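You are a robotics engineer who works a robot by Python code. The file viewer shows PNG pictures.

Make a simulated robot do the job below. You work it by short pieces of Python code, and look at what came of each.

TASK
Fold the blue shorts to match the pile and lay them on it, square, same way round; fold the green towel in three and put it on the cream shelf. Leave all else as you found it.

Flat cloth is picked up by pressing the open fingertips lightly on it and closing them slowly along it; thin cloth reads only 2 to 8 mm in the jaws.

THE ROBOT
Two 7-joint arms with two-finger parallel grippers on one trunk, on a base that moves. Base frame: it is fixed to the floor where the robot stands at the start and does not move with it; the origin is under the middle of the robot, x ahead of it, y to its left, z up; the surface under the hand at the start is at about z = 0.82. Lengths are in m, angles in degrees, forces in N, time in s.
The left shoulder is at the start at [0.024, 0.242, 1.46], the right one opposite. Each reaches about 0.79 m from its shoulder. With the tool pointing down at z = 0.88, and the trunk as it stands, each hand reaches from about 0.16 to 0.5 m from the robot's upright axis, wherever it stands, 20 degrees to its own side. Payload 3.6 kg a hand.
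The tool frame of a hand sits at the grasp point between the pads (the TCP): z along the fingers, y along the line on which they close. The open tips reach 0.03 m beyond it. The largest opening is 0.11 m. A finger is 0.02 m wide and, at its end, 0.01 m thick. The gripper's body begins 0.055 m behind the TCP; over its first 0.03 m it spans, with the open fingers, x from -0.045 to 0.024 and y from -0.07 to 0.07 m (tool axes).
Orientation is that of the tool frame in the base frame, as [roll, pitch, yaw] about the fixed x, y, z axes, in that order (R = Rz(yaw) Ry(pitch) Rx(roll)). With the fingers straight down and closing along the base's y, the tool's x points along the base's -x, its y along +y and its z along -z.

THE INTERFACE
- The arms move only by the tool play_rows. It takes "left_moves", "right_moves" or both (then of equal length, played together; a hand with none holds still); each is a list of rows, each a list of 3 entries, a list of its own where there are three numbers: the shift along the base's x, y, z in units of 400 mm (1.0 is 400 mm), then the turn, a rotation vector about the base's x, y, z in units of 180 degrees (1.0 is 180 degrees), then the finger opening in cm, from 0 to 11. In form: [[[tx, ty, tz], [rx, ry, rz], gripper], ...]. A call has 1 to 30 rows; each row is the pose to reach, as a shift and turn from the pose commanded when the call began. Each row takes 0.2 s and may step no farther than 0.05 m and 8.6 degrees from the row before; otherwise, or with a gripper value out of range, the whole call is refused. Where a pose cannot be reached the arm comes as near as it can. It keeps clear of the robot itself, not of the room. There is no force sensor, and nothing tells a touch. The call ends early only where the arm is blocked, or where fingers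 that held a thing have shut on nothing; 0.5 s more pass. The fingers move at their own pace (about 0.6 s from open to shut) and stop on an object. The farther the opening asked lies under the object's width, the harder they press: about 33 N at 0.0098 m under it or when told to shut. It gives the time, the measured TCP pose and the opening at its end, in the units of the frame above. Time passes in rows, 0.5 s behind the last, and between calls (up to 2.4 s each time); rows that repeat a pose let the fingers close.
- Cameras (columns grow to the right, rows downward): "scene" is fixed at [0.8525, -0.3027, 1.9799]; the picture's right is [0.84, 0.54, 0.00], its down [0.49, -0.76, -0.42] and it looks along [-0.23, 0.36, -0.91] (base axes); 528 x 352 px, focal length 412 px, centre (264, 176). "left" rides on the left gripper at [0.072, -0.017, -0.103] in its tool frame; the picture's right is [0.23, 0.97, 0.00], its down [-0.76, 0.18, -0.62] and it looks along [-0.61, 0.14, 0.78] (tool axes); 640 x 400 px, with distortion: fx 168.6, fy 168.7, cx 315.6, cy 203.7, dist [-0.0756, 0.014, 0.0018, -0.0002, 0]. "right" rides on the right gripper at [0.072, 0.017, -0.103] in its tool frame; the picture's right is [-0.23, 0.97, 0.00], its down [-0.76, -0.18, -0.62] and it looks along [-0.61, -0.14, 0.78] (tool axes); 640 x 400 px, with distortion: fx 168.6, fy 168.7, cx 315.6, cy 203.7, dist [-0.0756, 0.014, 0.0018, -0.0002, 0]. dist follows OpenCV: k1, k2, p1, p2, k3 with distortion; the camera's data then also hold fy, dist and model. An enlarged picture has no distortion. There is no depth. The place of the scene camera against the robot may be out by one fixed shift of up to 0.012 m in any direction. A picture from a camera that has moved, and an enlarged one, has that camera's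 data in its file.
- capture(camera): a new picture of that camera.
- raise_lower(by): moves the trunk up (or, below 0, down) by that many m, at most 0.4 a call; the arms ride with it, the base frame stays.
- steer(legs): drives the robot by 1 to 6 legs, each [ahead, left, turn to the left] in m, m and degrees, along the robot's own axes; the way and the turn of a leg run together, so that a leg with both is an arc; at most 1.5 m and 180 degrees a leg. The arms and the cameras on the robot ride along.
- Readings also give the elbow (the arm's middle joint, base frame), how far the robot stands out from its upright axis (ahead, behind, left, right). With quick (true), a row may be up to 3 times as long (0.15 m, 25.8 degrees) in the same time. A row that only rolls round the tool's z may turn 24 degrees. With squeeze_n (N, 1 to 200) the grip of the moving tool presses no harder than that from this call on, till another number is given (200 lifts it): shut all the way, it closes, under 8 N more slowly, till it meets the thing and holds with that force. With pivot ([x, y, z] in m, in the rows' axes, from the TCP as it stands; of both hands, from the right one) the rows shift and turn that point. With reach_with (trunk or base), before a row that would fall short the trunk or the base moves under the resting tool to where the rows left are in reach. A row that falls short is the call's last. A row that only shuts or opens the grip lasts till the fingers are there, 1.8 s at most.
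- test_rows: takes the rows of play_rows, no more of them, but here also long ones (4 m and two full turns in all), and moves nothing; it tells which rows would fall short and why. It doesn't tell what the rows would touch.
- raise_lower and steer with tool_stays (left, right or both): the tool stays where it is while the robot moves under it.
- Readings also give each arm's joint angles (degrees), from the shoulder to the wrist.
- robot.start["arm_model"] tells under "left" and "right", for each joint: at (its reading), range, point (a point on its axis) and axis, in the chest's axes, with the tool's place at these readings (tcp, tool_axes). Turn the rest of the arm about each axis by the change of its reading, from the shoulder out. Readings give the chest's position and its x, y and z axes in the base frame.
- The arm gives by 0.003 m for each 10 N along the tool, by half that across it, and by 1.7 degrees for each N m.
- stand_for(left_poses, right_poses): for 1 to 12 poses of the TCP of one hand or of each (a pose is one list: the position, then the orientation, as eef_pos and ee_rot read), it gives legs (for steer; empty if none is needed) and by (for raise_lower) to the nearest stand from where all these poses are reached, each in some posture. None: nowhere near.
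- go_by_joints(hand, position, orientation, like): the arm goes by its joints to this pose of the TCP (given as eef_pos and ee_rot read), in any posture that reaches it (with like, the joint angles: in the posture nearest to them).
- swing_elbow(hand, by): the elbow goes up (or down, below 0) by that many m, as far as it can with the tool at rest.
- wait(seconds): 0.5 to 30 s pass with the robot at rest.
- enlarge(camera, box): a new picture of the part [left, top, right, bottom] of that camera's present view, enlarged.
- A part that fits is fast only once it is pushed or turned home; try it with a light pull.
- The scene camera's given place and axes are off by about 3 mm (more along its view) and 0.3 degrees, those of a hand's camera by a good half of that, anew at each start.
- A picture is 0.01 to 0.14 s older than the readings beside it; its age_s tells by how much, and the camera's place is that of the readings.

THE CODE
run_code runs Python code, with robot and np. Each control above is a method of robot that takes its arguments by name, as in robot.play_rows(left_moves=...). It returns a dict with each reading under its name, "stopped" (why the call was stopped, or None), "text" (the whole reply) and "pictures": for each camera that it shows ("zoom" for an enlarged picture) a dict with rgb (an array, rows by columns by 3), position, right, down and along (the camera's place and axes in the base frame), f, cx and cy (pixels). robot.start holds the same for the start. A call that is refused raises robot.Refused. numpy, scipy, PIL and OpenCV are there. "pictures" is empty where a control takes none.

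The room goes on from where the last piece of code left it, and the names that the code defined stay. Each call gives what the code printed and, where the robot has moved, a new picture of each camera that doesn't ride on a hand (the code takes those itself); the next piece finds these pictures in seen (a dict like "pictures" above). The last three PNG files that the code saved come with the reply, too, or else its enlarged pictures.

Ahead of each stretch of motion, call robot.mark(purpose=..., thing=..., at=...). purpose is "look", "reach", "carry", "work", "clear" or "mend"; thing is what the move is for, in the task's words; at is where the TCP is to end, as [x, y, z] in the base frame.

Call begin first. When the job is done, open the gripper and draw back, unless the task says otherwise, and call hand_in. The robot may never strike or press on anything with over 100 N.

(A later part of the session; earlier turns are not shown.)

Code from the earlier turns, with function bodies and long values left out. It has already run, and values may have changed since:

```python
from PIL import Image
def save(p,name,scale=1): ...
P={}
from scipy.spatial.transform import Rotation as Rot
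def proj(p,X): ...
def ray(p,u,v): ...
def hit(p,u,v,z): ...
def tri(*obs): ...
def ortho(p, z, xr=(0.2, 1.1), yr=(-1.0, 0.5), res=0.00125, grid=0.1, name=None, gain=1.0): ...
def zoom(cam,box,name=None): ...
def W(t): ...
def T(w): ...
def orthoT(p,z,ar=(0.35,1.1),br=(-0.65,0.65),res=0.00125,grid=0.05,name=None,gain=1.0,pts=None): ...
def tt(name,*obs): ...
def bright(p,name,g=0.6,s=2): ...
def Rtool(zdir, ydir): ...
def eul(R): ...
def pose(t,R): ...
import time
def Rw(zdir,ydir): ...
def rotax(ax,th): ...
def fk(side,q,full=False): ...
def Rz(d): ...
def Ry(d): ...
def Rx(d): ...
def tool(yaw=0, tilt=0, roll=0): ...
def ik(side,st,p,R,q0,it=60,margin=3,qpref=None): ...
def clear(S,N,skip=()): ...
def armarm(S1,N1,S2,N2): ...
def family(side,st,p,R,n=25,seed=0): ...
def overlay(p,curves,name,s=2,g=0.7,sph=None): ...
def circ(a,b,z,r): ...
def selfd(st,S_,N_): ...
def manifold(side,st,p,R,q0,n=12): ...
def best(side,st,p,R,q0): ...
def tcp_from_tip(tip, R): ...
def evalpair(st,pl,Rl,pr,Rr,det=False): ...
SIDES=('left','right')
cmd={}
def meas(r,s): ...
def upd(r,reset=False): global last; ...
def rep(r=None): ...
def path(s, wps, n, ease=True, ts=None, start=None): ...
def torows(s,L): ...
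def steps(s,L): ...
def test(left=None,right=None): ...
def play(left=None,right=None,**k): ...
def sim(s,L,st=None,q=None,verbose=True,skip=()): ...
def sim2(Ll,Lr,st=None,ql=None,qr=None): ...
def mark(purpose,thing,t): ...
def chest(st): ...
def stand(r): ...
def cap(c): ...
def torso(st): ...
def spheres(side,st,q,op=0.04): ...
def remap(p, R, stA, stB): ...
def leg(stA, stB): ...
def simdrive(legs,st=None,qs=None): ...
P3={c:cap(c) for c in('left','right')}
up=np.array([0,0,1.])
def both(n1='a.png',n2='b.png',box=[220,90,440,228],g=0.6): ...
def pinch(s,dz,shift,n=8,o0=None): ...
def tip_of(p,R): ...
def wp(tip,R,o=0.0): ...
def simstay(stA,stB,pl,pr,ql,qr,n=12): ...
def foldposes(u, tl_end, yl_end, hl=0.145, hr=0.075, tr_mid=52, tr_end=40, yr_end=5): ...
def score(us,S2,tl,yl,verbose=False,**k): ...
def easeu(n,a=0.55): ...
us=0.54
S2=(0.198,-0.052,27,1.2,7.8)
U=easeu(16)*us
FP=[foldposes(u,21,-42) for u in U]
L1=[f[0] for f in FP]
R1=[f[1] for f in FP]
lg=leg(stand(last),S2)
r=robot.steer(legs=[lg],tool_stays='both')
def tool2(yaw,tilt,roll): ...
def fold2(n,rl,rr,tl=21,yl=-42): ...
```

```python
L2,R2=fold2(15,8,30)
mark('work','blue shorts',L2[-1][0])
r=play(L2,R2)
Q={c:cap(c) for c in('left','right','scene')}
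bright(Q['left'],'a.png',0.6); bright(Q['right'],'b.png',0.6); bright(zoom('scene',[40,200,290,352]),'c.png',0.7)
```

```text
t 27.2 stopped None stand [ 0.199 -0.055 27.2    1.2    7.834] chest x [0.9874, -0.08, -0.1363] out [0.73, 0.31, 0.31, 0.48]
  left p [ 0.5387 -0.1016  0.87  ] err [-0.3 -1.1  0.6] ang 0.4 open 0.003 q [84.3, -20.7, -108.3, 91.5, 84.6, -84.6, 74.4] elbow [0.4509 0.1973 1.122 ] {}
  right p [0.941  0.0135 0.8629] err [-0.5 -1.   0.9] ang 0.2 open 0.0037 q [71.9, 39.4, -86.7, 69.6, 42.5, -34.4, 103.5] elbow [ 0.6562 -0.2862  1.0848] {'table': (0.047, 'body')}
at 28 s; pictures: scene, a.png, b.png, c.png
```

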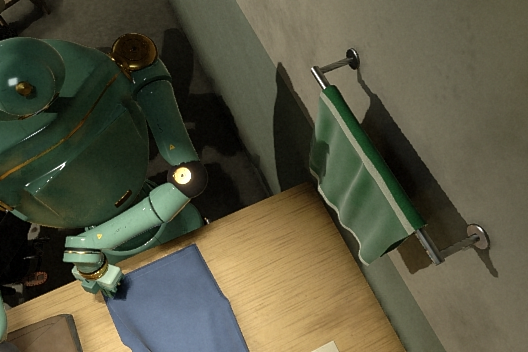

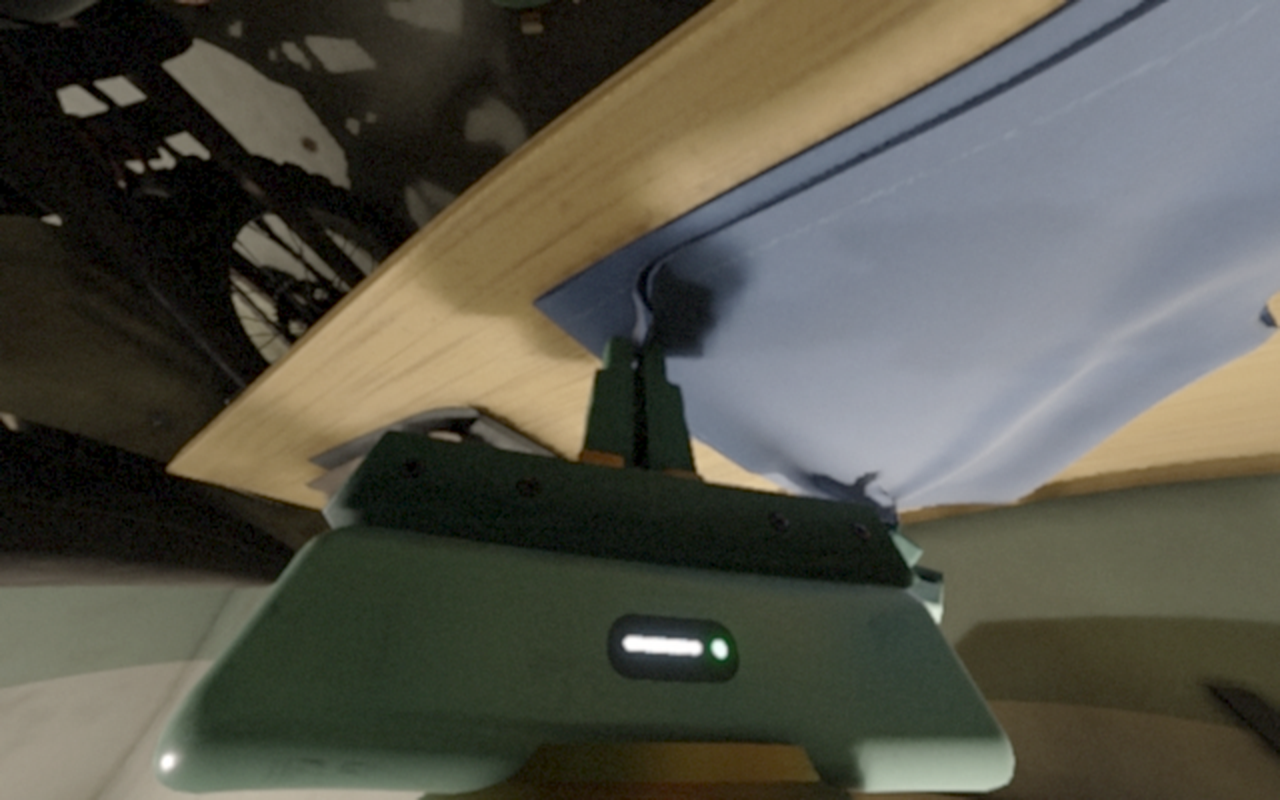

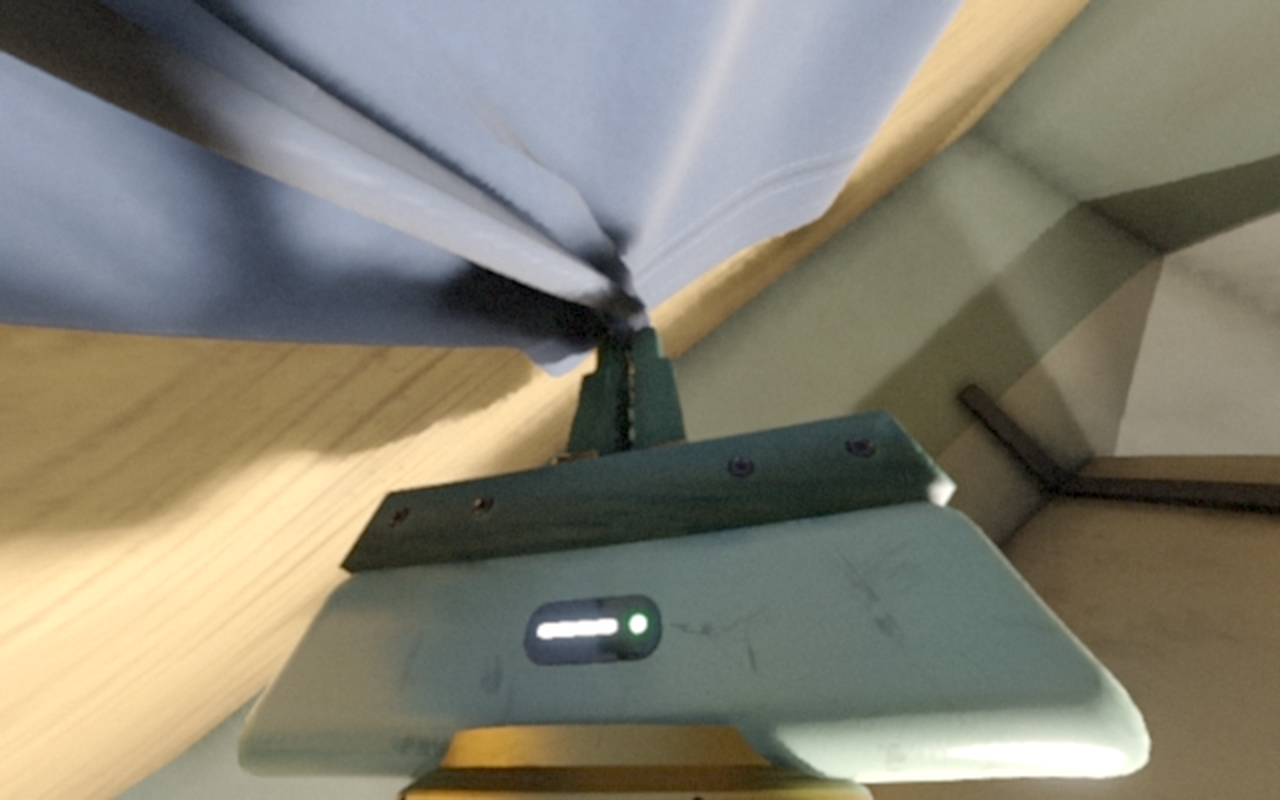

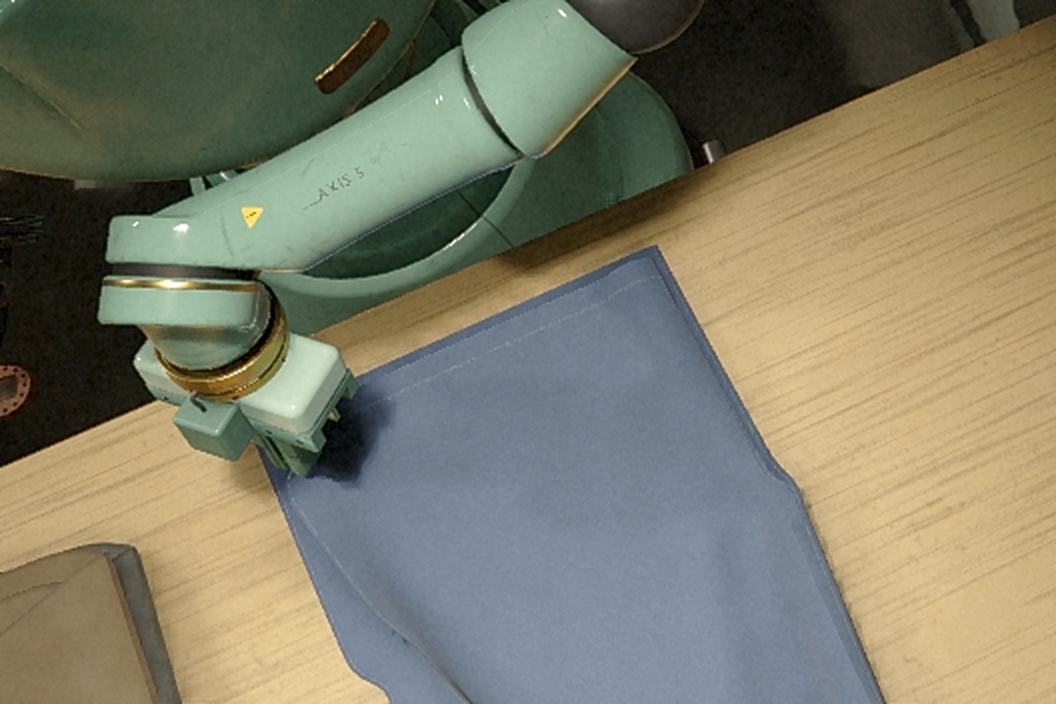

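```python
tl_=tip_of(*cmd['left'][:2]); tr_=tip_of(*cmd['right'][:2]); Rl=cmd['left'][1]; Rr=cmd['right'][1]
oL=np.array([-0.67,-0.74,0]); oR=np.array([0,-1,0.])
Rl2=tool(-42,21)
L3=path('left',[wp(tl_+oL*0.014+up*0.001,Rx(4)@Rl2,0.022),wp(tl_+oL*0.036+up*0.010,Rl2,0.026),wp(tl_+oL*0.045+up*0.05,Rx(-5)@Rl2,0.03)],10,ts=[0.35,0.7,1])
R3=path('right',[wp(tr_+oR*0.016+up*0.003,Rr,0.022),wp(tr_+oR*0.05+up*0.011,Rr,0.026),wp(tr_+oR*0.075+up*0.05+np.array([-0.02,0,0]),Rx(-8)@Rr,0.03)],10,ts=[0.35,0.7,1])
sim2(L3,R3); r=test(L3,R3)
if 'every row' in r['text']:
    mark('clear','blue shorts',L3[-1][0])
    r=play(L3,R3)
    Q={c:cap(c) for c in('left','right','scene')}
    bright(Q['left'],'a.png',0.6); bright(Q['right'],'b.png',0.6); bright(zoom('scene',[40,200,290,352]),'c.png',0.7)
```

```text
left maxerr 0.0001 q end [  85.  -15. -102.  104.   80.  -80.   80.] elbow [0.4509 0.2218 1.1248] {'self': (0.016, 'wrist', 9)}
right maxerr 0.0002 q end [ 78.  53. -89.  88.  51. -48. 102.] elbow [ 0.651  -0.3557  1.127 ] {'shelf': (0.063, 'wrist', 9), 'table': (0.046, 'body', 0)}
arm-arm (0.08372610902277036, 'wrist', 'upper') 0
steps L (np.float64(0.014), np.float64(1.8))
steps R (np.float64(0.0173), np.float64(2.8))
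every row is in reach
t 30.3 stopped None stand [ 0.199 -0.055 27.2    1.198  7.903] chest x [0.9873, -0.08, -0.1375] out [0.68, 0.31, 0.31, 0.54]
  left p [ 0.5083 -0.1275  0.9198] err [-0.5 -0.9  0.4] ang 0.0 open 0.0311 q [84.8, -16.3, -101.9, 103.5, 80.5, -80.5, 80.5] elbow [0.4515 0.2209 1.124 ] {}
  right p [ 0.922  -0.0576  0.9142] err [ 0.5 -0.7  0.3] ang 0.2 open 0.0296 q [78.8, 53.9, -89.9, 88.4, 51.9, -47.6, 101.4] elbow [ 0.6502 -0.3558  1.1278] {}
at 30 s; pictures: scene, a.png, b.png, c.png
```

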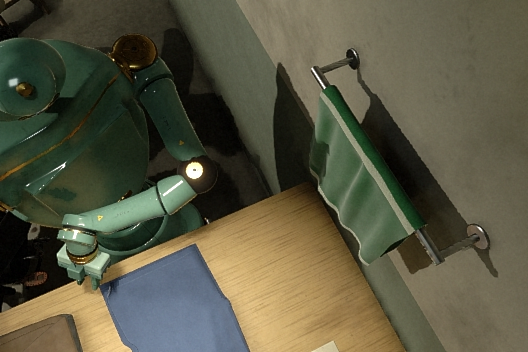

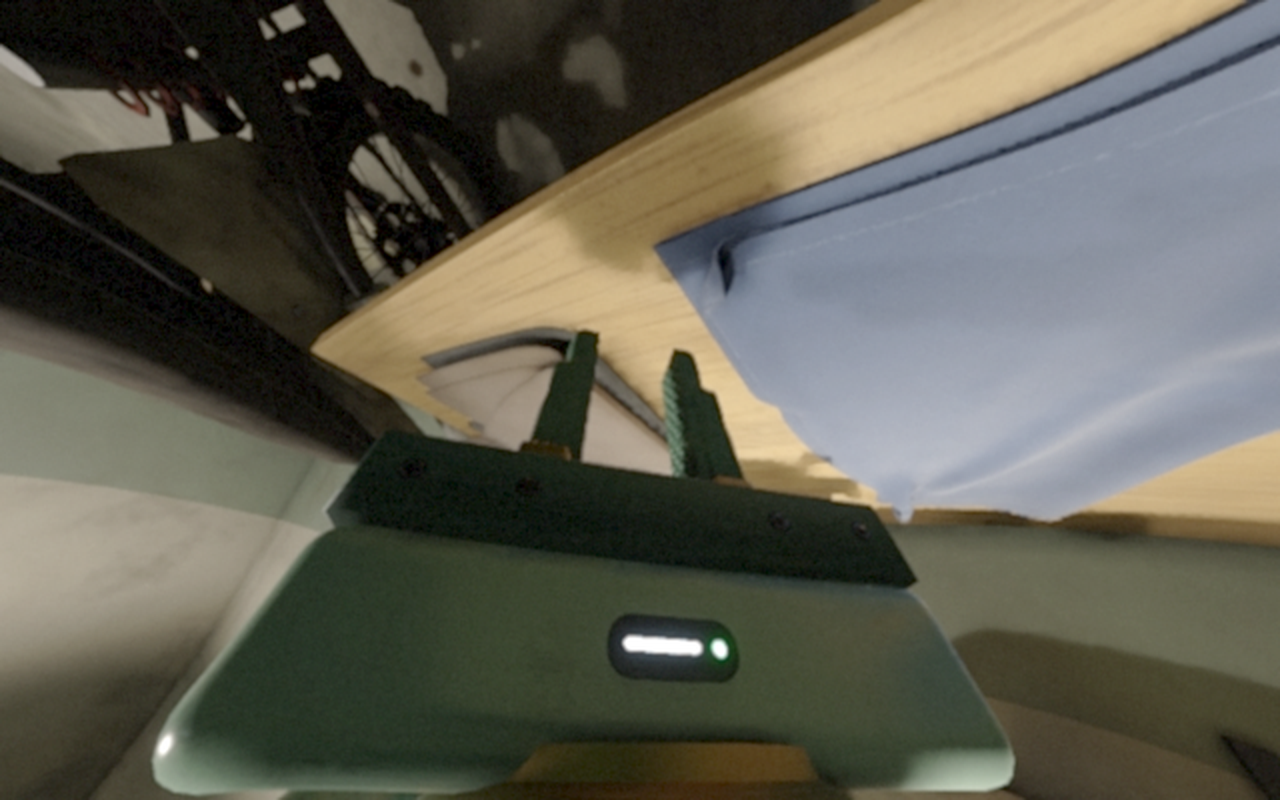

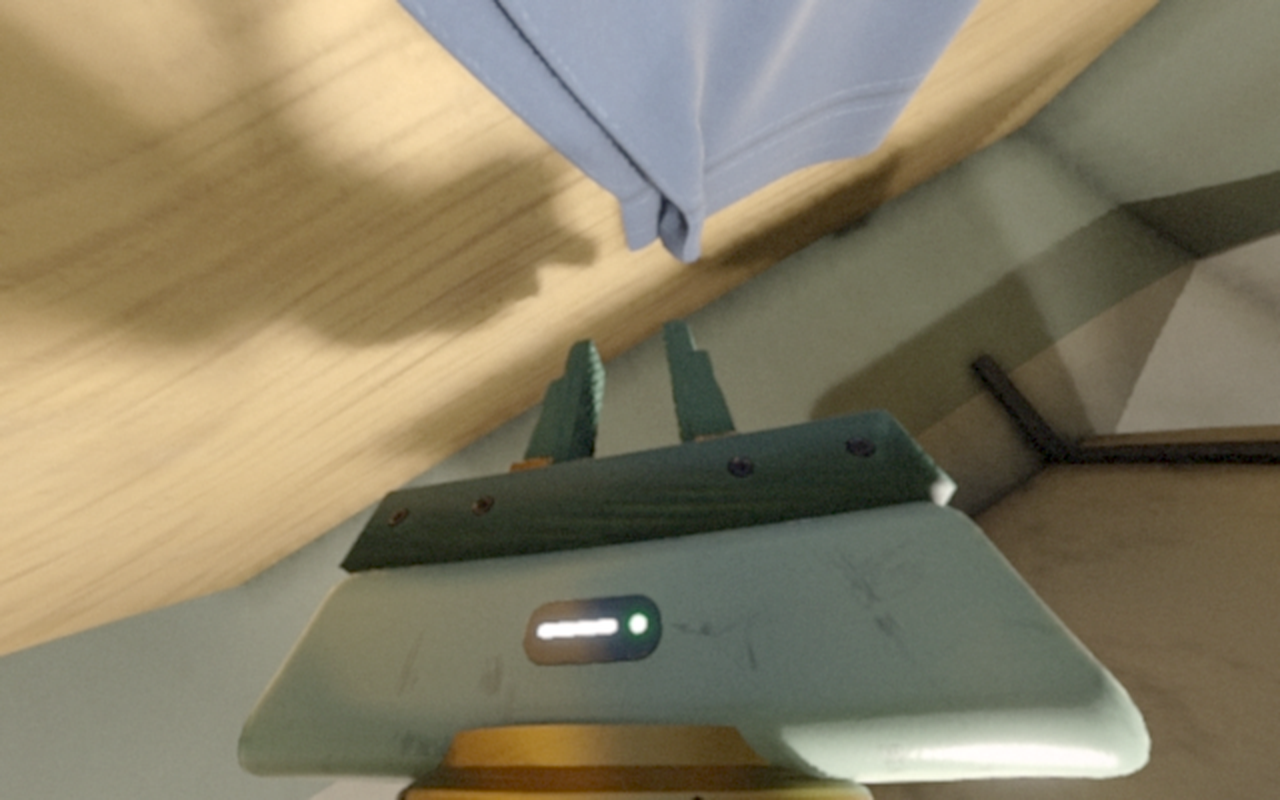

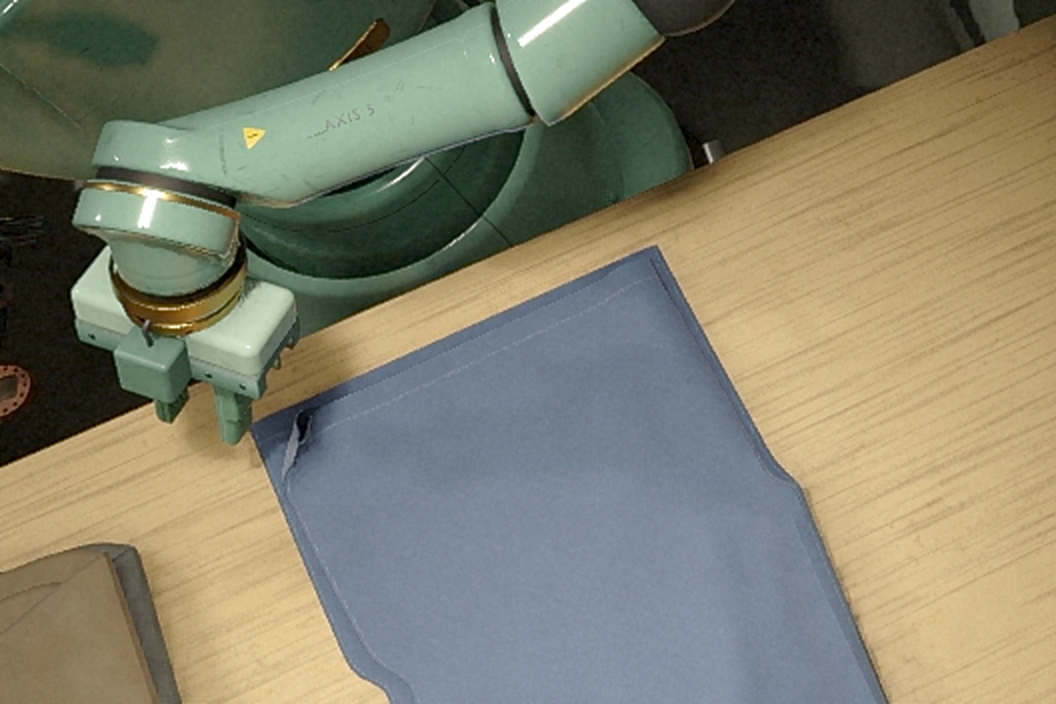

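```python
a=zoom('left',[310,90,420,170]); b=zoom('right',[280,60,400,145])
I=Image.new('RGB',(1280,397)); I.paste(Image.fromarray(a['rgb']),(0,0)); I.paste(Image.fromarray(b['rgb']),(640,0)); I.save('a.png')
zs=zoom('scene',[60,220,280,352])
I1=orthoT(zs,0.828,ar=(0.45,1.05),br=(-0.25,0.25),res=0.0008,grid=0.05,gain=1.3)
I2=orthoT(Q['right'],0.828,ar=(0.45,1.05),br=(-0.25,0.25),res=0.0008,grid=0.05,gain=1.0)
I=Image.new('RGB',(I1.width*2,I1.height)); I.paste(I1,(0,0)); I.paste(I2,(I1.width,0)); I.save('b.png')
bright(zoom('left',[0,0,260,260]),'c.png',0.45)
```

```text
at 30 s; pictures: a.png, b.png, c.png
```

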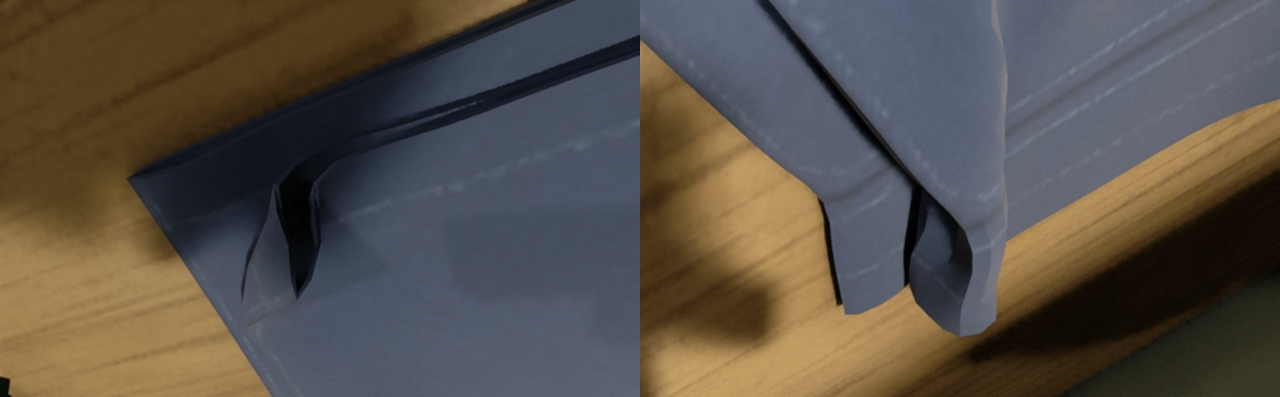

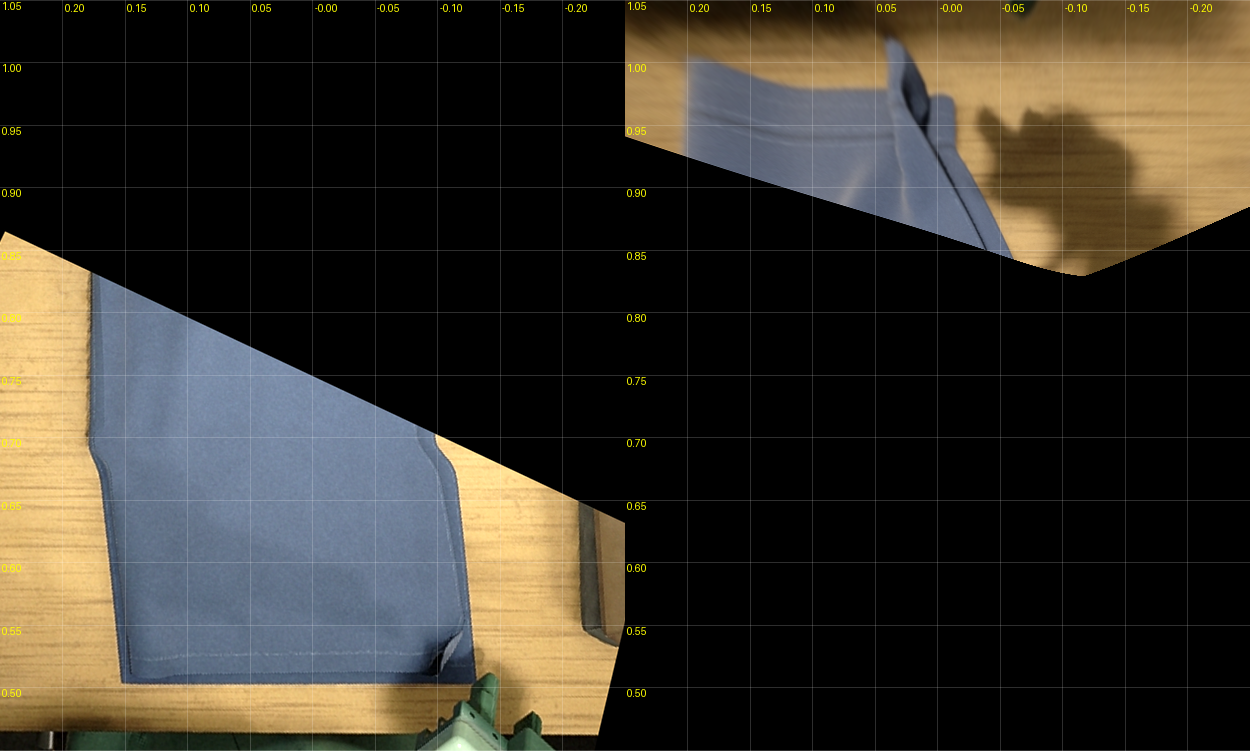

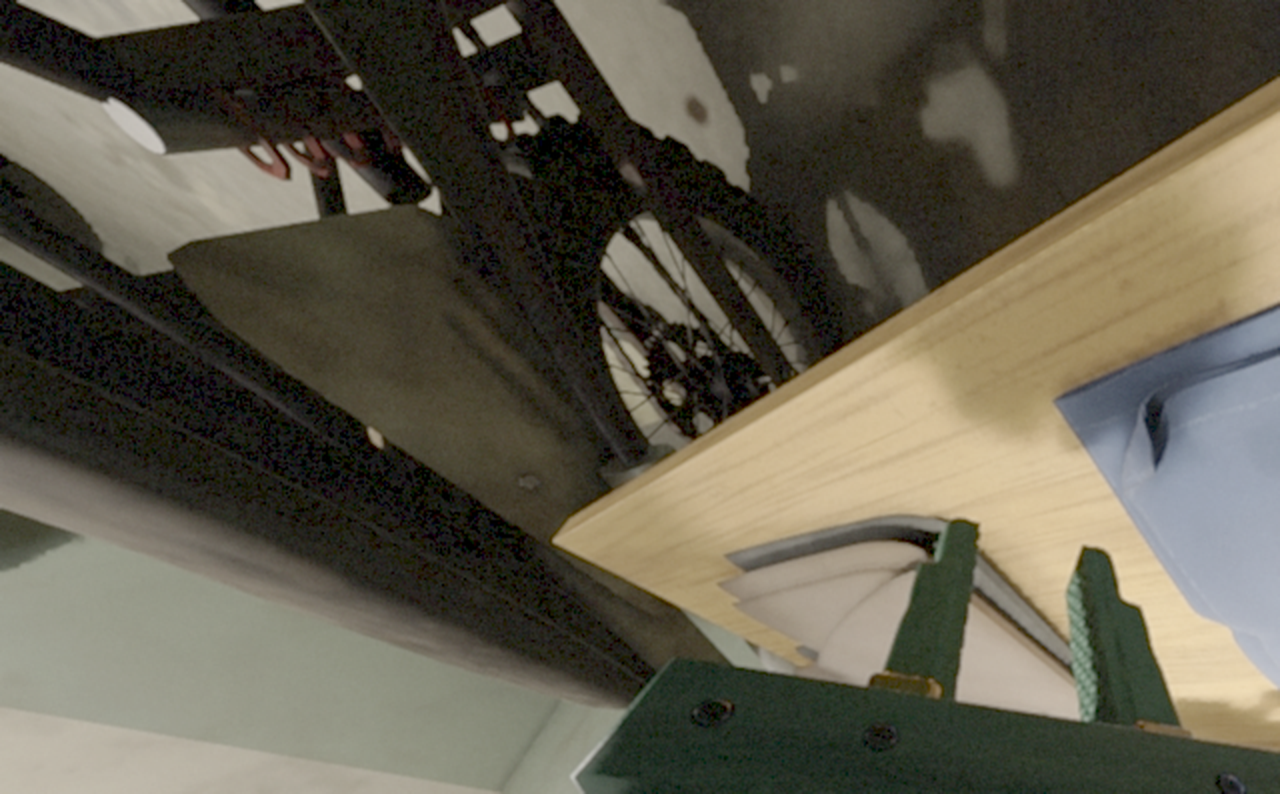

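```python
def tipc(tip,R,o=0.0): return (np.array(tip,float)-0.03*R[:,2],R,o)   # tip = centre of the fingertips
HD=0.1125
def carrypose(c,ang,rollL,rollR,tiltL=0,tiltR=0,o=0.0,flipL=True):
    # c: midpoint of the two tips; ang: turn of the grip line (0 = as picked up, -90 = on the pile)
    G=Rz(ang); e=G@np.array([0,1,0.])
    # in the grip frame: line along +y, roll about the line (tips toward +x = waist side), tilt about x (tips toward +y)
    RL=G@Ry(-rollL)@Rx(tiltL)@tool(-90 if flipL else 90,0); RR=G@Ry(-rollR)@Rx(tiltR)@tool(90,0)
    return tipc(np.array(c)+e*HD,RL,o),tipc(np.array(c)-e*HD,RR,o)
def keyposes(rl,rr,tl,tr,tl0,tr0,flipL=True):
    K=[([0.707,0.0425,0.824],0,0,0,tl0,tr0),([0.707,0.03,0.93],-3,3,3,tl0,tr0),([0.70,-0.02,1.05],-14,10,8,(2*tl0+tl)/3,(2*tr0+tr)/3),([0.69,-0.14,1.12],-40,20,15,(tl0+tl)/2,(tr0+tr)/2),([0.68,-0.32,1.125],-70,30,22,tl,tr),
       ([0.68,-0.48,1.11],-88,35,25,tl,tr),([0.68,-0.41,1.03],-88,40,28,tl,tr),([0.68,-0.32,0.94],-88,(40+rl)/2,(28+rr)/2,tl/2,tr/2),([0.68,-0.252,0.87],-88,rl,rr,0,0)]
    return [carrypose(*k,flipL=flipL) for k in K]
def score2(st,KP,verbose=False,ql=None,qr=None):
    ql=np.array(ql if ql is not None else [70,30,-90,100,80,-100,30.]); qr=np.array(qr if qr is not None else [80,10,-90,50,70,-80,0.]); worst={}
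    for i,(pl,pr) in enumerate(KP):
        ql,el=ik('left',st,pl[0],pl[1],ql,it=40); qr,er=ik('right',st,pr[0],pr[1],qr,it=40)
        A=spheres('left',st,ql,0.0); B=spheres('right',st,qr,0.0)
        for s,X,e,q in(('left',A,el,ql),('right',B,er,qr)):
            c=clear(*X,skip=('table','pile')); c['self']=selfd(st,*X)[:2]; c['ik']=(0.1-e*10,''); c['q4']=(min(q[3]-12,144-q[3])/300,''); c['q2']=((q[1]+23)/150,''); c['q6']=((164-abs(q[5]))/300,''); c['q5']=((164-abs(q[4]))/200,'');c['q7']=((172-abs(q[6]))/200,'')
            for kk,v in c.items():
                if (s,kk) not in worst or v[0]<worst[s,kk][0]: worst[s,kk]=(round(float(v[0]),3),v[1],i)
        d=armarm(*A,*B)
        if 'aa' not in worst or d[0]<worst['aa'][0]: worst['aa']=(round(d[0],3),d[1:],i)
        if verbose>1: print(i,np.round(ql),np.round(qr),round(el,3),round(er,3),A[0][5,:3],B[0][5,:3])
    if verbose: print({k:v for k,v in worst.items() if v[0]<0.07})
    return min(v[0] for v in worst.values())
rng=np.random.default_rng(2); out=[]; t0=time.time()
while time.time()-t0<50:
    st=(round(rng.uniform(0.17,0.26),3),round(rng.uniform(-0.08,0.0),3),round(rng.uniform(-40,-10)),1.2,7.8)
    x=(50,round(rng.uniform(30,45)),round(rng.uniform(0,35)),round(rng.uniform(0,25)),round(rng.uniform(-10,10)),round(rng.uniform(0,25)))
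    out.append((score2(st,keyposes(*x)),st,x))
out.sort(key=lambda o:-o[0]); print(len(out))
for o in out[:6]: print(o); score2(o[1],keyposes(*o[2]),1)
score2(out[0][1],keyposes(*out[0][2]),2)
```

```text
870
(0.018, (0.245, -0.071, -22, 1.2, 7.8), (50, 38, 24, 2, 7, 9))
{('left', 'towel'): (0.018, 'upper', 1), ('left', 'q4'): (0.041, '', 2), ('left', 'q2'): (0.025, '', 5), ('right', 'self'): (0.067, 'upper', 0), ('right', 'q2'): (0.04, '', 0), 'aa': (0.031, ('wrist', 'wrist'), 4)}
(0.016, (0.232, -0.079, -25, 1.2, 7.8), (50, 36, 33, 5, 9, 24))
{('left', 'towel'): (0.03, 'upper', 1), ('left', 'q4'): (0.04, '', 2), ('left', 'q2'): (0.052, '', 5), ('left', 'q6'): (0.022, '', 4), ('right', 'self'): (0.064, 'upper', 0), ('right', 'q2'): (0.038, '', 0), 'aa': (0.016, ('wrist', 'wrist'), 4)}
(0.015, (0.257, -0.067, -22, 1.2, 7.8), (50, 40, 26, 16, 8, 9))
{('left', 'towel'): (0.015, 'upper', 1), ('left', 'q4'): (0.034, '', 2), ('left', 'q2'): (0.021, '', 5), ('left', 'q6'): (0.052, '', 4), ('right', 'q4'): (0.024, '', 6), ('right', 'q2'): (0.058, '', 0)}
(0.012, (0.254, -0.061, -23, 1.2, 7.8), (50, 40, 23, 18, 7, 13))
{('left', 'towel'): (0.012, 'upper', 1), ('left', 'q4'): (0.034, '', 2), ('left', 'q2'): (0.026, '', 5), ('left', 'q6'): (0.063, '', 4), ('right', 'q4'): (0.024, '', 6), ('right', 'q2'): (0.069, '', 0)}
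(0.01, (0.25, -0.033, -27, 1.2, 7.8), (50, 39, 26, 8, 9, 17))
{('left', 'towel'): (0.01, 'upper', 1), ('left', 'q4'): (0.033, '', 2), ('left', 'q2'): (0.02, '', 5), ('left', 'q6'): (0.027, '', 4), ('right', 'q4'): (0.069, '', 6), ('right', 'q2'): (0.068, '', 0), 'aa': (0.047, ('wrist', 'wrist'), 4)}
(0.01, (0.234, -0.066, -27, 1.2, 7.8), (50, 43, 13, 1, 2, 23))
{('left', 'towel'): (0.01, 'upper', 1), ('left', 'q4'): (0.037, '', 2), ('left', 'q2'): (0.04, '', 5), ('right', 'self'): (0.06, 'upper', 0), ('right', 'q2'): (0.029, '', 0), 'aa': (0.066, ('wrist', 'wrist'), 4)}
0 [ 67.  77. -88. 121.  94. -92.   8.] [ 72. -17. -85.  55.  97. -95. -12.] 0.0 0.0 [0.5889 0.3707 1.1476] [ 0.5036 -0.3078  1.0748]
1 [  80.   80.  -81.  130.  112. -110.   15.] [  83.  -11.  -82.   73.  107. -105.    6.] 0.0 0.0 [0.583  0.3794 1.1769] [ 0.5189 -0.35    1.125 ]
2 [ 100.   68.  -78.  132.  139. -139.   34.] [ 100.   -1.  -80.   92.  122. -113.   31.] 0.0 0.0 [0.6341 0.3325 1.2089] [ 0.5167 -0.4047  1.2144]
3 [ 102.   44.  -70.  121.  134. -143.   22.] [ 118.   15.  -85.  111.  134. -115.   62.] 0.0 0.0 [0.695  0.2202 1.2247] [ 0.4626 -0.4773  1.3088]
4 [  82.    4.  -50.   94.   90. -142.  -17.] [ 131.   30. -100.  120.  142. -119.   84.] 0.0 0.0 [0.6807 0.0157 1.1284] [ 0.3893 -0.5305  1.3513]
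5 [ 96. -19. -62.  41.  71. -83. -68.] [ 132.   43. -109.  116.  138. -125.   86.] 0.0 0.0 [ 0.6145 -0.0968  1.2021] [ 0.3367 -0.5787  1.326 ]
6 [ 80.   2. -66.  76.  63. -82. -55.] [ 123.   31. -113.  122.  129. -117.  101.] 0.0 0.0 [ 0.6689 -0.0012  1.1123] [ 0.4052 -0.5428  1.3093]
7 [ 66.  21. -64.  90.  69. -65. -72.] [ 113.    7. -118.  115.  124. -113.  118.] 0.0 0.0 [0.6723 0.1124 1.0496] [ 0.4932 -0.4473  1.2673]
8 [  57.   32.  -62.   86.   92.  -52. -106.] [ 103.  -11. -124.  100.  124. -113.  124.] 0.0 0.0 [0.6539 0.1772 1.0256] [ 0.5268 -0.3539  1.2109]
{('left', 'towel'): (0.018, 'upper', 1), ('left', 'q4'): (0.041, '', 2), ('left', 'q2'): (0.025, '', 5), ('right', 'self'): (0.067, 'upper', 0), ('right', 'q2'): (0.04, '', 0), 'aa': (0.031, ('wrist', 'wrist'), 4)}
at 30 s; pictures: none, as the robot has not moved
```

```python
for z in(0.3,0.35): print('hub',T(hit(Q['left'],400/2,240/2,z)),'peg',T(hit(P['scene'],95/2,555/2,z)))
for z in(0.8,0.9,1.0): print('seat edge',[T(hit(Q['left'],u/2,v/2,z))[:2] for u,v in[(0,330),(150,380),(300,440)]],'tail',T(hit(P['right'],20/2,210/2,z))[:2])
tt('tail light',(P['right'],40/2,212/2),(P3['right'],225/2,492/2))
tt('fender tip',(P['right'],108/2,228/2),(P3['right'],244/2,460/2))
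for z in(0.45,0.6,0.75,0.9): print('guard',z,T(hit(P['scene'],68/2,385/2,z)))
zq=zoom('scene',[0,160,130,320]); bright(zq,'a.png',0.4)
bright(Q['left'],'b.png',0.35)
```

```text
hub [ 0.5157 -0.9599  0.3   ] peg [ 0.208  -0.4571  0.3   ]
hub [ 0.5086 -0.8945  0.35  ] peg [ 0.2281 -0.4378  0.35  ]
seat edge [array([ 0.2244, -1.1551]), array([ 0.3559, -1.1966]), array([ 0.6376, -1.2754])] tail [ 0.9662 -1.0839]
seat edge [array([ 0.33  , -0.5633]), array([ 0.3901, -0.5823]), array([ 0.519 , -0.6183])] tail [ 0.8983 -0.9318]
seat edge [array([0.4356, 0.0286]), array([0.4244, 0.0321]), array([0.4004, 0.0388])] tail [ 0.8304 -0.7797]
tail light T [ 0.9249 -0.9606  0.8624] err [0.0101 0.0101]
fender tip T [ 0.9479 -0.95    0.8002] err [0.0049 0.0049]
guard 0.45 [-0.0941 -0.3726  0.45  ]
guard 0.6 [ 0.0018 -0.3172  0.6   ]
guard 0.75 [ 0.0977 -0.2619  0.75  ]
guard 0.9 [ 0.1936 -0.2065  0.9   ]
at 30 s; pictures: a.png, b.png
```

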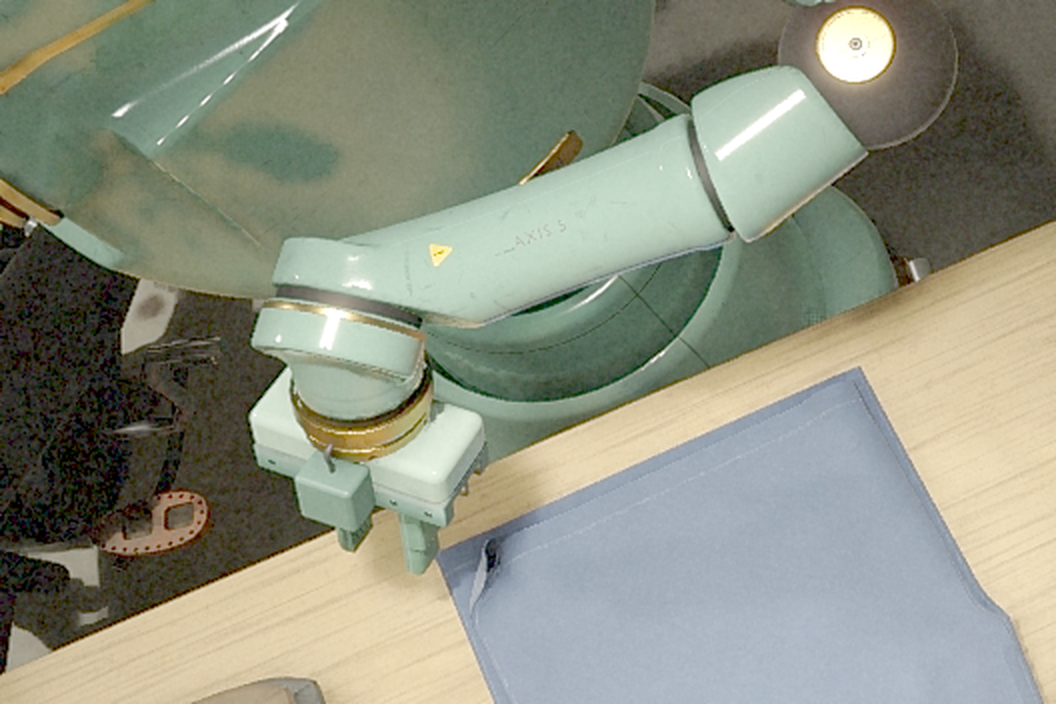

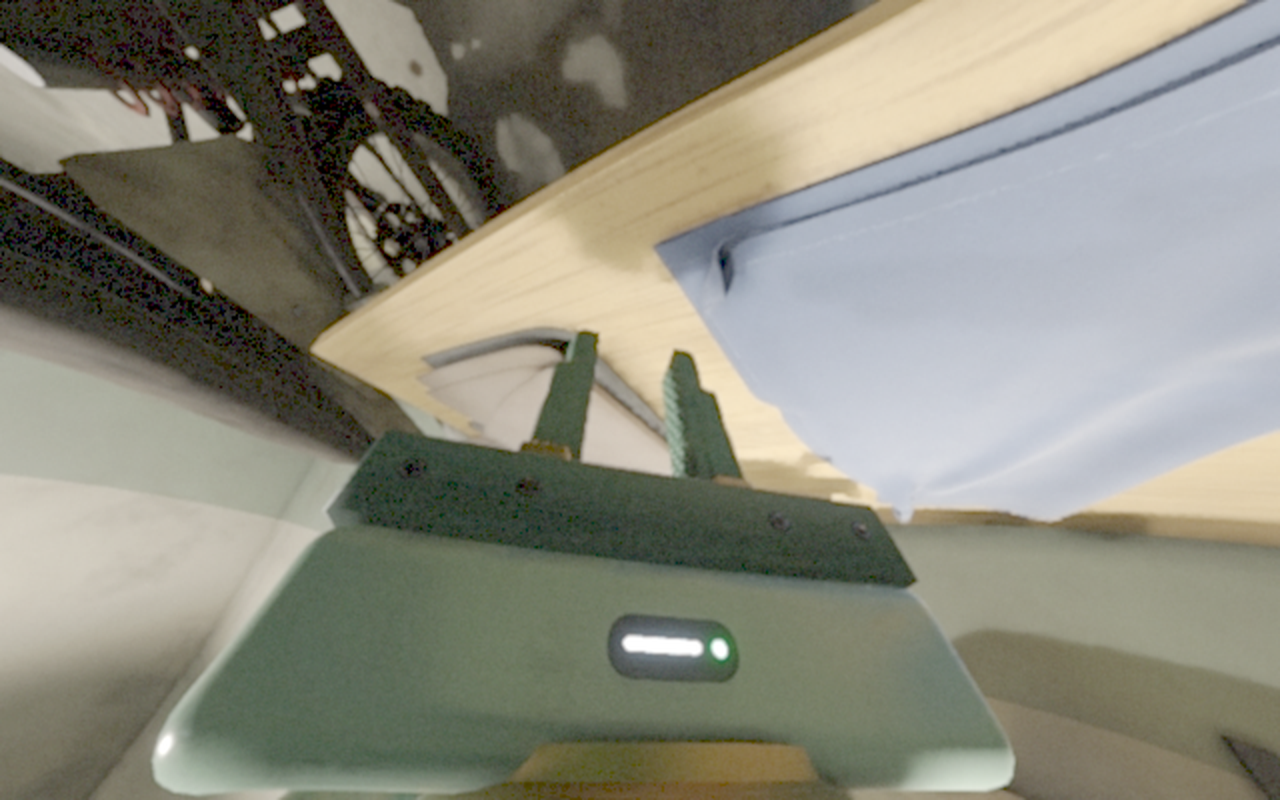

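```python
stN=stand(last); qL=np.array(last['left_joint angles']); qR=np.array(last['right_joint angles'])
def interp_pairs(K,m=3):
    out=[]
    for k0,k1 in zip(K,K[1:]):
        for j in range(1,m+1):
            u=j/m; c=np.array(k0[0])*(1-u)+np.array(k1[0])*u; rest=np.array(k0[1:])*(1-u)+np.array(k1[1:])*u
            out.append((c,*rest))
    return out
def runseq(st,KP,ql,qr,worst,tag,verbose=0):
    for i,(pl,pr) in enumerate(KP):
        ql,el=ik('left',st,pl[0],pl[1],ql,it=30); qr,er=ik('right',st,pr[0],pr[1],qr,it=30)
        chk(st,ql,qr,el,er,worst,(tag,i))
        if verbose>1: print(tag,i,np.round(ql),np.round(qr),round(el,3),round(er,3),spheres('left',st,ql)[0][5,:3],spheres('right',st,qr)[0][5,:3])
    return ql,qr
def chk(st,ql,qr,el,er,worst,i):
    A=spheres('left',st,ql,0.0); B=spheres('right',st,qr,0.0)
    for s,X,e,q in(('left',A,el,ql),('right',B,er,qr)):
        c=clear(*X,skip=('table','pile')); c['self']=selfd(st,*X)[:2]; c['ik']=(0.1-e*10,''); c['q4']=(min(q[3]-12,144-q[3])/300,''); c['q2']=((q[1]+23)/150,''); c['q6']=((164-abs(q[5]))/300,''); c['q5']=((164-abs(q[4]))/200,'');c['q7']=((172-abs(q[6]))/200,'')
        if s=='right': c['bike']=((X[0][5,0]-0.05)/2 if X[0][5,1]<-0.35 else 1,'')
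        for kk,v in c.items():
            if (s,kk) not in worst or v[0]<worst[s,kk][0]: worst[s,kk]=(round(float(v[0]),3),v[1],i)
    d=armarm(*A,*B)
    if 'aa' not in worst or d[0]<worst['aa'][0]: worst['aa']=(round(d[0],3),d[1:],i)
# approach once
gp=carrypose([0.707,0.0425,0.86],0,0,0,0,0,o=0.06)
La=path('left',[gp[0]],14); Ra=path('right',[gp[1]],14); A,B=sim2(La,Ra); ql0,qr0=A[-1][0],B[-1][0]
def full(S4,liftc,lifta,rl0,rr0,tl,tr,rl,rr,verbose=0):
    worst={}
    K1=[([0.707,0.0425,0.824],0,0,0,0,0),([0.707,0.04,0.93],0,0,0,0,0),(liftc,lifta,rl0,rr0,0,0)]
    ql,qr=runseq(stN,[carrypose(*k) for k in interp_pairs(K1,2)],ql0,qr0,worst,'lift',verbose)
    for j in range(1,5):
        st=tuple(np.array(stN)+(np.array(S4)-np.array(stN))*j/4); chk(st,ql,qr,0,0,worst,('drive',j))
    c,_=remap(liftc,np.eye(3),S4,stN)
    K2=[(c,lifta+S4[2]-stN[2],rl0,rr0,0,0),([0.68,-0.48,1.11],-88,35,22,tl,tr),([0.68,-0.41,1.03],-88,40,26,tl,tr),([0.68,-0.32,0.94],-88,(40+rl)/2,(26+rr)/2,tl/2,tr/2),([0.68,-0.252,0.87],-88,rl,rr,0,0),([0.68,-0.20,0.89],-88,rl,rr,0,0)]
    if verbose: print('after drive',c,K2[0][1])
    ql,qr=runseq(S4,[carrypose(*k) for k in interp_pairs(K2,2)],ql,qr,worst,'lay',verbose)
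    if verbose: print({k:v for k,v in worst.items() if v[0]<0.07})
    return min(v[0] for v in worst.values())
rng=np.random.default_rng(3); out=[]; t0=time.time()
while time.time()-t0<55:
    S4=(round(rng.uniform(0.18,0.26),3),round(rng.uniform(-0.09,-0.02),3),round(rng.uniform(-48,-25)),1.2,7.8)
    x=([round(rng.uniform(0.66,0.74),3),round(rng.uniform(0.03,0.16),3),1.125],round(rng.uniform(-15,10)),round(rng.uniform(10,35)),round(rng.uniform(5,25)),round(rng.uniform(0,25)),round(rng.uniform(0,20)),48,round(rng.uniform(32,45)))
    out.append((full(S4,*x),S4,x))
out.sort(key=lambda o:-o[0]); print(len(out))
for o in out[:5]: print(o); full(o[1],*o[2],verbose=1)
full(out[0][1],*out[0][2],verbose=2)
```

```text
left maxerr 0.0 q end [ 86.  -7. -94.  48. 112. -96. -32.] elbow [0.445  0.2669 1.1317] {'self': (0.027, 'wrist', 0)}
right maxerr 0.0 q end [  96.   51. -109.  109.  106.  -84.   22.] elbow [ 0.6655 -0.3389  1.1788] {'shelf': (0.064, 'wrist', 0)}
arm-arm (0.08725294858636831, 'body', 'body') 8
865
(0.041, (0.225, -0.06, -26, 1.2, 7.8), ([0.737, 0.063, 1.125], 3, 30, 22, 23, 15, 48, 33))
after drive [ 0.6413 -0.42    1.125 ] -50.2
{('left', 'q2'): (0.061, '', ('lay', 1)), ('right', 'q4'): (0.064, '', ('lay', 3)), ('right', 'q2'): (0.041, '', ('lay', 9))}
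(0.041, (0.252, -0.02, -31, 1.2, 7.8), ([0.689, 0.116, 1.125], 8, 31, 15, 23, 18, 48, 37))
after drive [ 0.6551 -0.3462  1.125 ] -50.2
{('left', 'towel'): (0.043, 'upper', ('drive', 1)), ('left', 'q2'): (0.062, '', ('lay', 1)), ('right', 'q4'): (0.056, '', ('lay', 3)), ('right', 'q2'): (0.041, '', ('lay', 9))}
(0.038, (0.238, -0.047, -26, 1.2, 7.8), ([0.715, 0.063, 1.125], -6, 23, 16, 24, 13, 48, 36))
after drive [ 0.6411 -0.3894  1.125 ] -59.2
{('left', 'q2'): (0.038, '', ('lay', 1)), ('right', 'q4'): (0.06, '', ('lay', 3)), ('right', 'q2'): (0.041, '', ('lay', 9))}
(0.037, (0.252, -0.02, -30, 1.2, 7.8), ([0.726, 0.068, 1.125], -1, 16, 25, 24, 10, 48, 38))
after drive [ 0.6404 -0.3963  1.125 ] -58.2
{('left', 'q2'): (0.046, '', ('lay', 1)), ('right', 'q2'): (0.037, '', ('lay', 9)), 'aa': (0.065, ('wrist', 'wrist'), ('lay', 1))}
(0.036, (0.232, -0.023, -31, 1.2, 7.8), ([0.671, 0.052, 1.125], 2, 34, 17, 21, 6, 48, 35))
after drive [ 0.5712 -0.3677  1.125 ] -56.2
{('left', 'towel'): (0.062, 'upper', ('drive', 1)), ('left', 'q4'): (0.053, '', ('lay', 1)), ('left', 'q2'): (0.049, '', ('lay', 1)), ('right', 'q4'): (0.064, '', ('drive', 4)), ('right', 'q2'): (0.036, '', ('lay', 9)), 'aa': (0.06, ('wrist', 'wrist'), ('lay', 1))}
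lift 0 [ 88.  -7. -94.  50. 114. -98. -30.] [  98.   52. -109.  111.  108.  -86.   22.] 0.0 0.0 [0.4459 0.2708 1.141 ] [ 0.6645 -0.3428  1.1876]
lift 1 [  93.   -5.  -92.   54.  120. -104.  -25.] [ 105.   53. -108.  113.  117.  -92.   24.] 0.0 0.0 [0.4475 0.2793 1.1704] [ 0.6611 -0.351   1.2142]
lift 2 [103.   5. -89.  73. 114. -99. -16.] [ 118.   52. -106.  117.  122. -102.   31.] 0.0 0.0 [0.4271 0.3307 1.2225] [ 0.6543 -0.3493  1.2641]
lift 3 [110.  11. -85.  83. 107. -95. -12.] [ 130.   49. -104.  115.  127. -110.   34.] 0.0 0.0 [0.4051 0.3557 1.2658] [ 0.6418 -0.342   1.311 ]
after drive [ 0.6413 -0.42    1.125 ] -50.2
lay 0 [106.  -0. -82.  63.  97. -89. -39.] [ 131.   49. -107.  117.  124. -107.   51.] 0.0 0.0 [ 0.6537 -0.0345  1.2447] [ 0.2588 -0.5848  1.3162]
lay 1 [103. -14. -79.  37.  88. -74. -70.] [ 132.   45. -110.  118.  120. -104.   71.] 0.0 0.0 [ 0.6101 -0.0925  1.2297] [ 0.2737 -0.5754  1.3264]
lay 2 [ 98.  -0. -83.  60.  81. -71. -58.] [ 129.   39. -113.  122.  114. -102.   81.] 0.0 0.0 [ 0.6568 -0.0363  1.2028] [ 0.3056 -0.5629  1.3244]
lay 3 [ 94.   9. -86.  75.  73. -67. -51.] [ 126.   31. -116.  125.  109. -100.   92.] 0.0 0.0 [0.6795 0.0096 1.1775] [ 0.3454 -0.5417  1.3192]
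lay 4 [ 88.  19. -86.  84.  72. -59. -57.] [ 122.   18. -118.  121.  110. -100.  101.] 0.0 0.0 [0.693  0.0652 1.1478] [ 0.4004 -0.4975  1.3083]
lay 5 [ 82.  28. -86.  88.  75. -50. -68.] [ 117.    6. -121.  115.  113. -101.  108.] 0.0 0.0 [0.6939 0.116  1.1218] [ 0.4452 -0.4455  1.2843]
lay 6 [ 78.  34. -86.  88.  84. -41. -85.] [ 112.   -3. -123.  106.  116. -101.  110.] 0.0 0.0 [0.689  0.1496 1.1056] [ 0.4708 -0.401   1.258 ]
lay 7 [  72.   38.  -84.   84.  101.  -38. -108.] [ 106.  -12. -125.   96.  120. -103.  111.] 0.0 0.0 [0.6795 0.175  1.0868] [ 0.4863 -0.3564  1.226 ]
lay 8 [  72.   43.  -84.   89.  103.  -39. -108.] [ 107.  -16. -123.   94.  124. -104.  112.] 0.0 0.0 [0.677  0.2007 1.0942] [ 0.4885 -0.3348  1.2311]
lay 9 [  73.   48.  -83.   93.  104.  -39. -109.] [ 102.  -17. -117.   91.  126. -116.  118.] 0.0 0.0 [0.6723 0.2252 1.1018] [ 0.4905 -0.3303  1.2085]
{('left', 'q2'): (0.061, '', ('lay', 1)), ('right', 'q4'): (0.064, '', ('lay', 3)), ('right', 'q2'): (0.041, '', ('lay', 9))}
at 30 s; pictures: none, as the robot has not moved
```

```python
gp=carrypose([0.707,0.0425,0.858],0,0,0,0,0,o=0.06)
La=path('left',[(np.array([0.60,0.05,0.925]),Rot.from_matrix(tool(-68,9)).as_matrix(),0.05),gp[0]],15)
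Ra=path('right',[(np.array([0.80,-0.10,0.925]),Rx(8)@tool(50,18),0.05),gp[1]],15)
sim2(La,Ra); r=test(La,Ra)
if 'every row' in r['text']:
    mark('reach','blue shorts',gp[0][0])
    r=play(La,Ra)
    Q={c:cap(c) for c in('left','right','scene')}
    bright(Q['left'],'a.png',0.7); bright(Q['right'],'b.png',0.7)
    I1=orthoT(Q['left'],0.83,ar=(0.48,1.02),br=(-0.2,0.25),res=0.0007,grid=0.05,gain=1.3)
    I2=orthoT(Q['right'],0.825,ar=(0.48,1.02),br=(-0.2,0.25),res=0.0007,grid=0.05,gain=1.3)
    I=Image.new('RGB',(I1.width*2,I1.height)); I.paste(I1,(0,0)); I.paste(I2,(I1.width,0)); I.save('c.png')
```

```text
left maxerr 0.0 q end [ 86.  -7. -93.  48. 111. -97. -32.] elbow [0.4447 0.2663 1.1293] {'self': (0.023, 'wrist', 0)}
right maxerr 0.0 q end [  94.   51. -108.  109.  105.  -85.   22.] elbow [ 0.6649 -0.3398  1.174 ] {'shelf': (0.062, 'wrist', 0)}
arm-arm (0.10412209614615053, 'wrist', 'upper') 0
steps L (np.float64(0.029), np.float64(4.6))
steps R (np.float64(0.0188), np.float64(8.6))
every row is in reach
t 33.9 stopped None stand [ 0.199 -0.055 27.2    1.2    7.845] chest x [0.9874, -0.08, -0.1365] out [0.61, 0.31, 0.3, 0.54]
  left p [0.7068 0.1543 0.8879] err [-0.2 -0.7 -0.1] ang 0.1 open 0.0592 q [85.2, -7.8, -92.8, 47.3, 110.9, -96.8, -31.7] elbow [0.4438 0.267  1.1288] {}
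  right p [ 0.7075 -0.0704  0.8885] err [ 0.5 -0.4  0.5] ang 0.2 open 0.0596 q [94.0, 51.5, -107.3, 109.1, 105.5, -85.3, 21.3] elbow [ 0.6626 -0.3399  1.174 ] {}
at 34 s; pictures: scene, a.png, b.png, c.png
```

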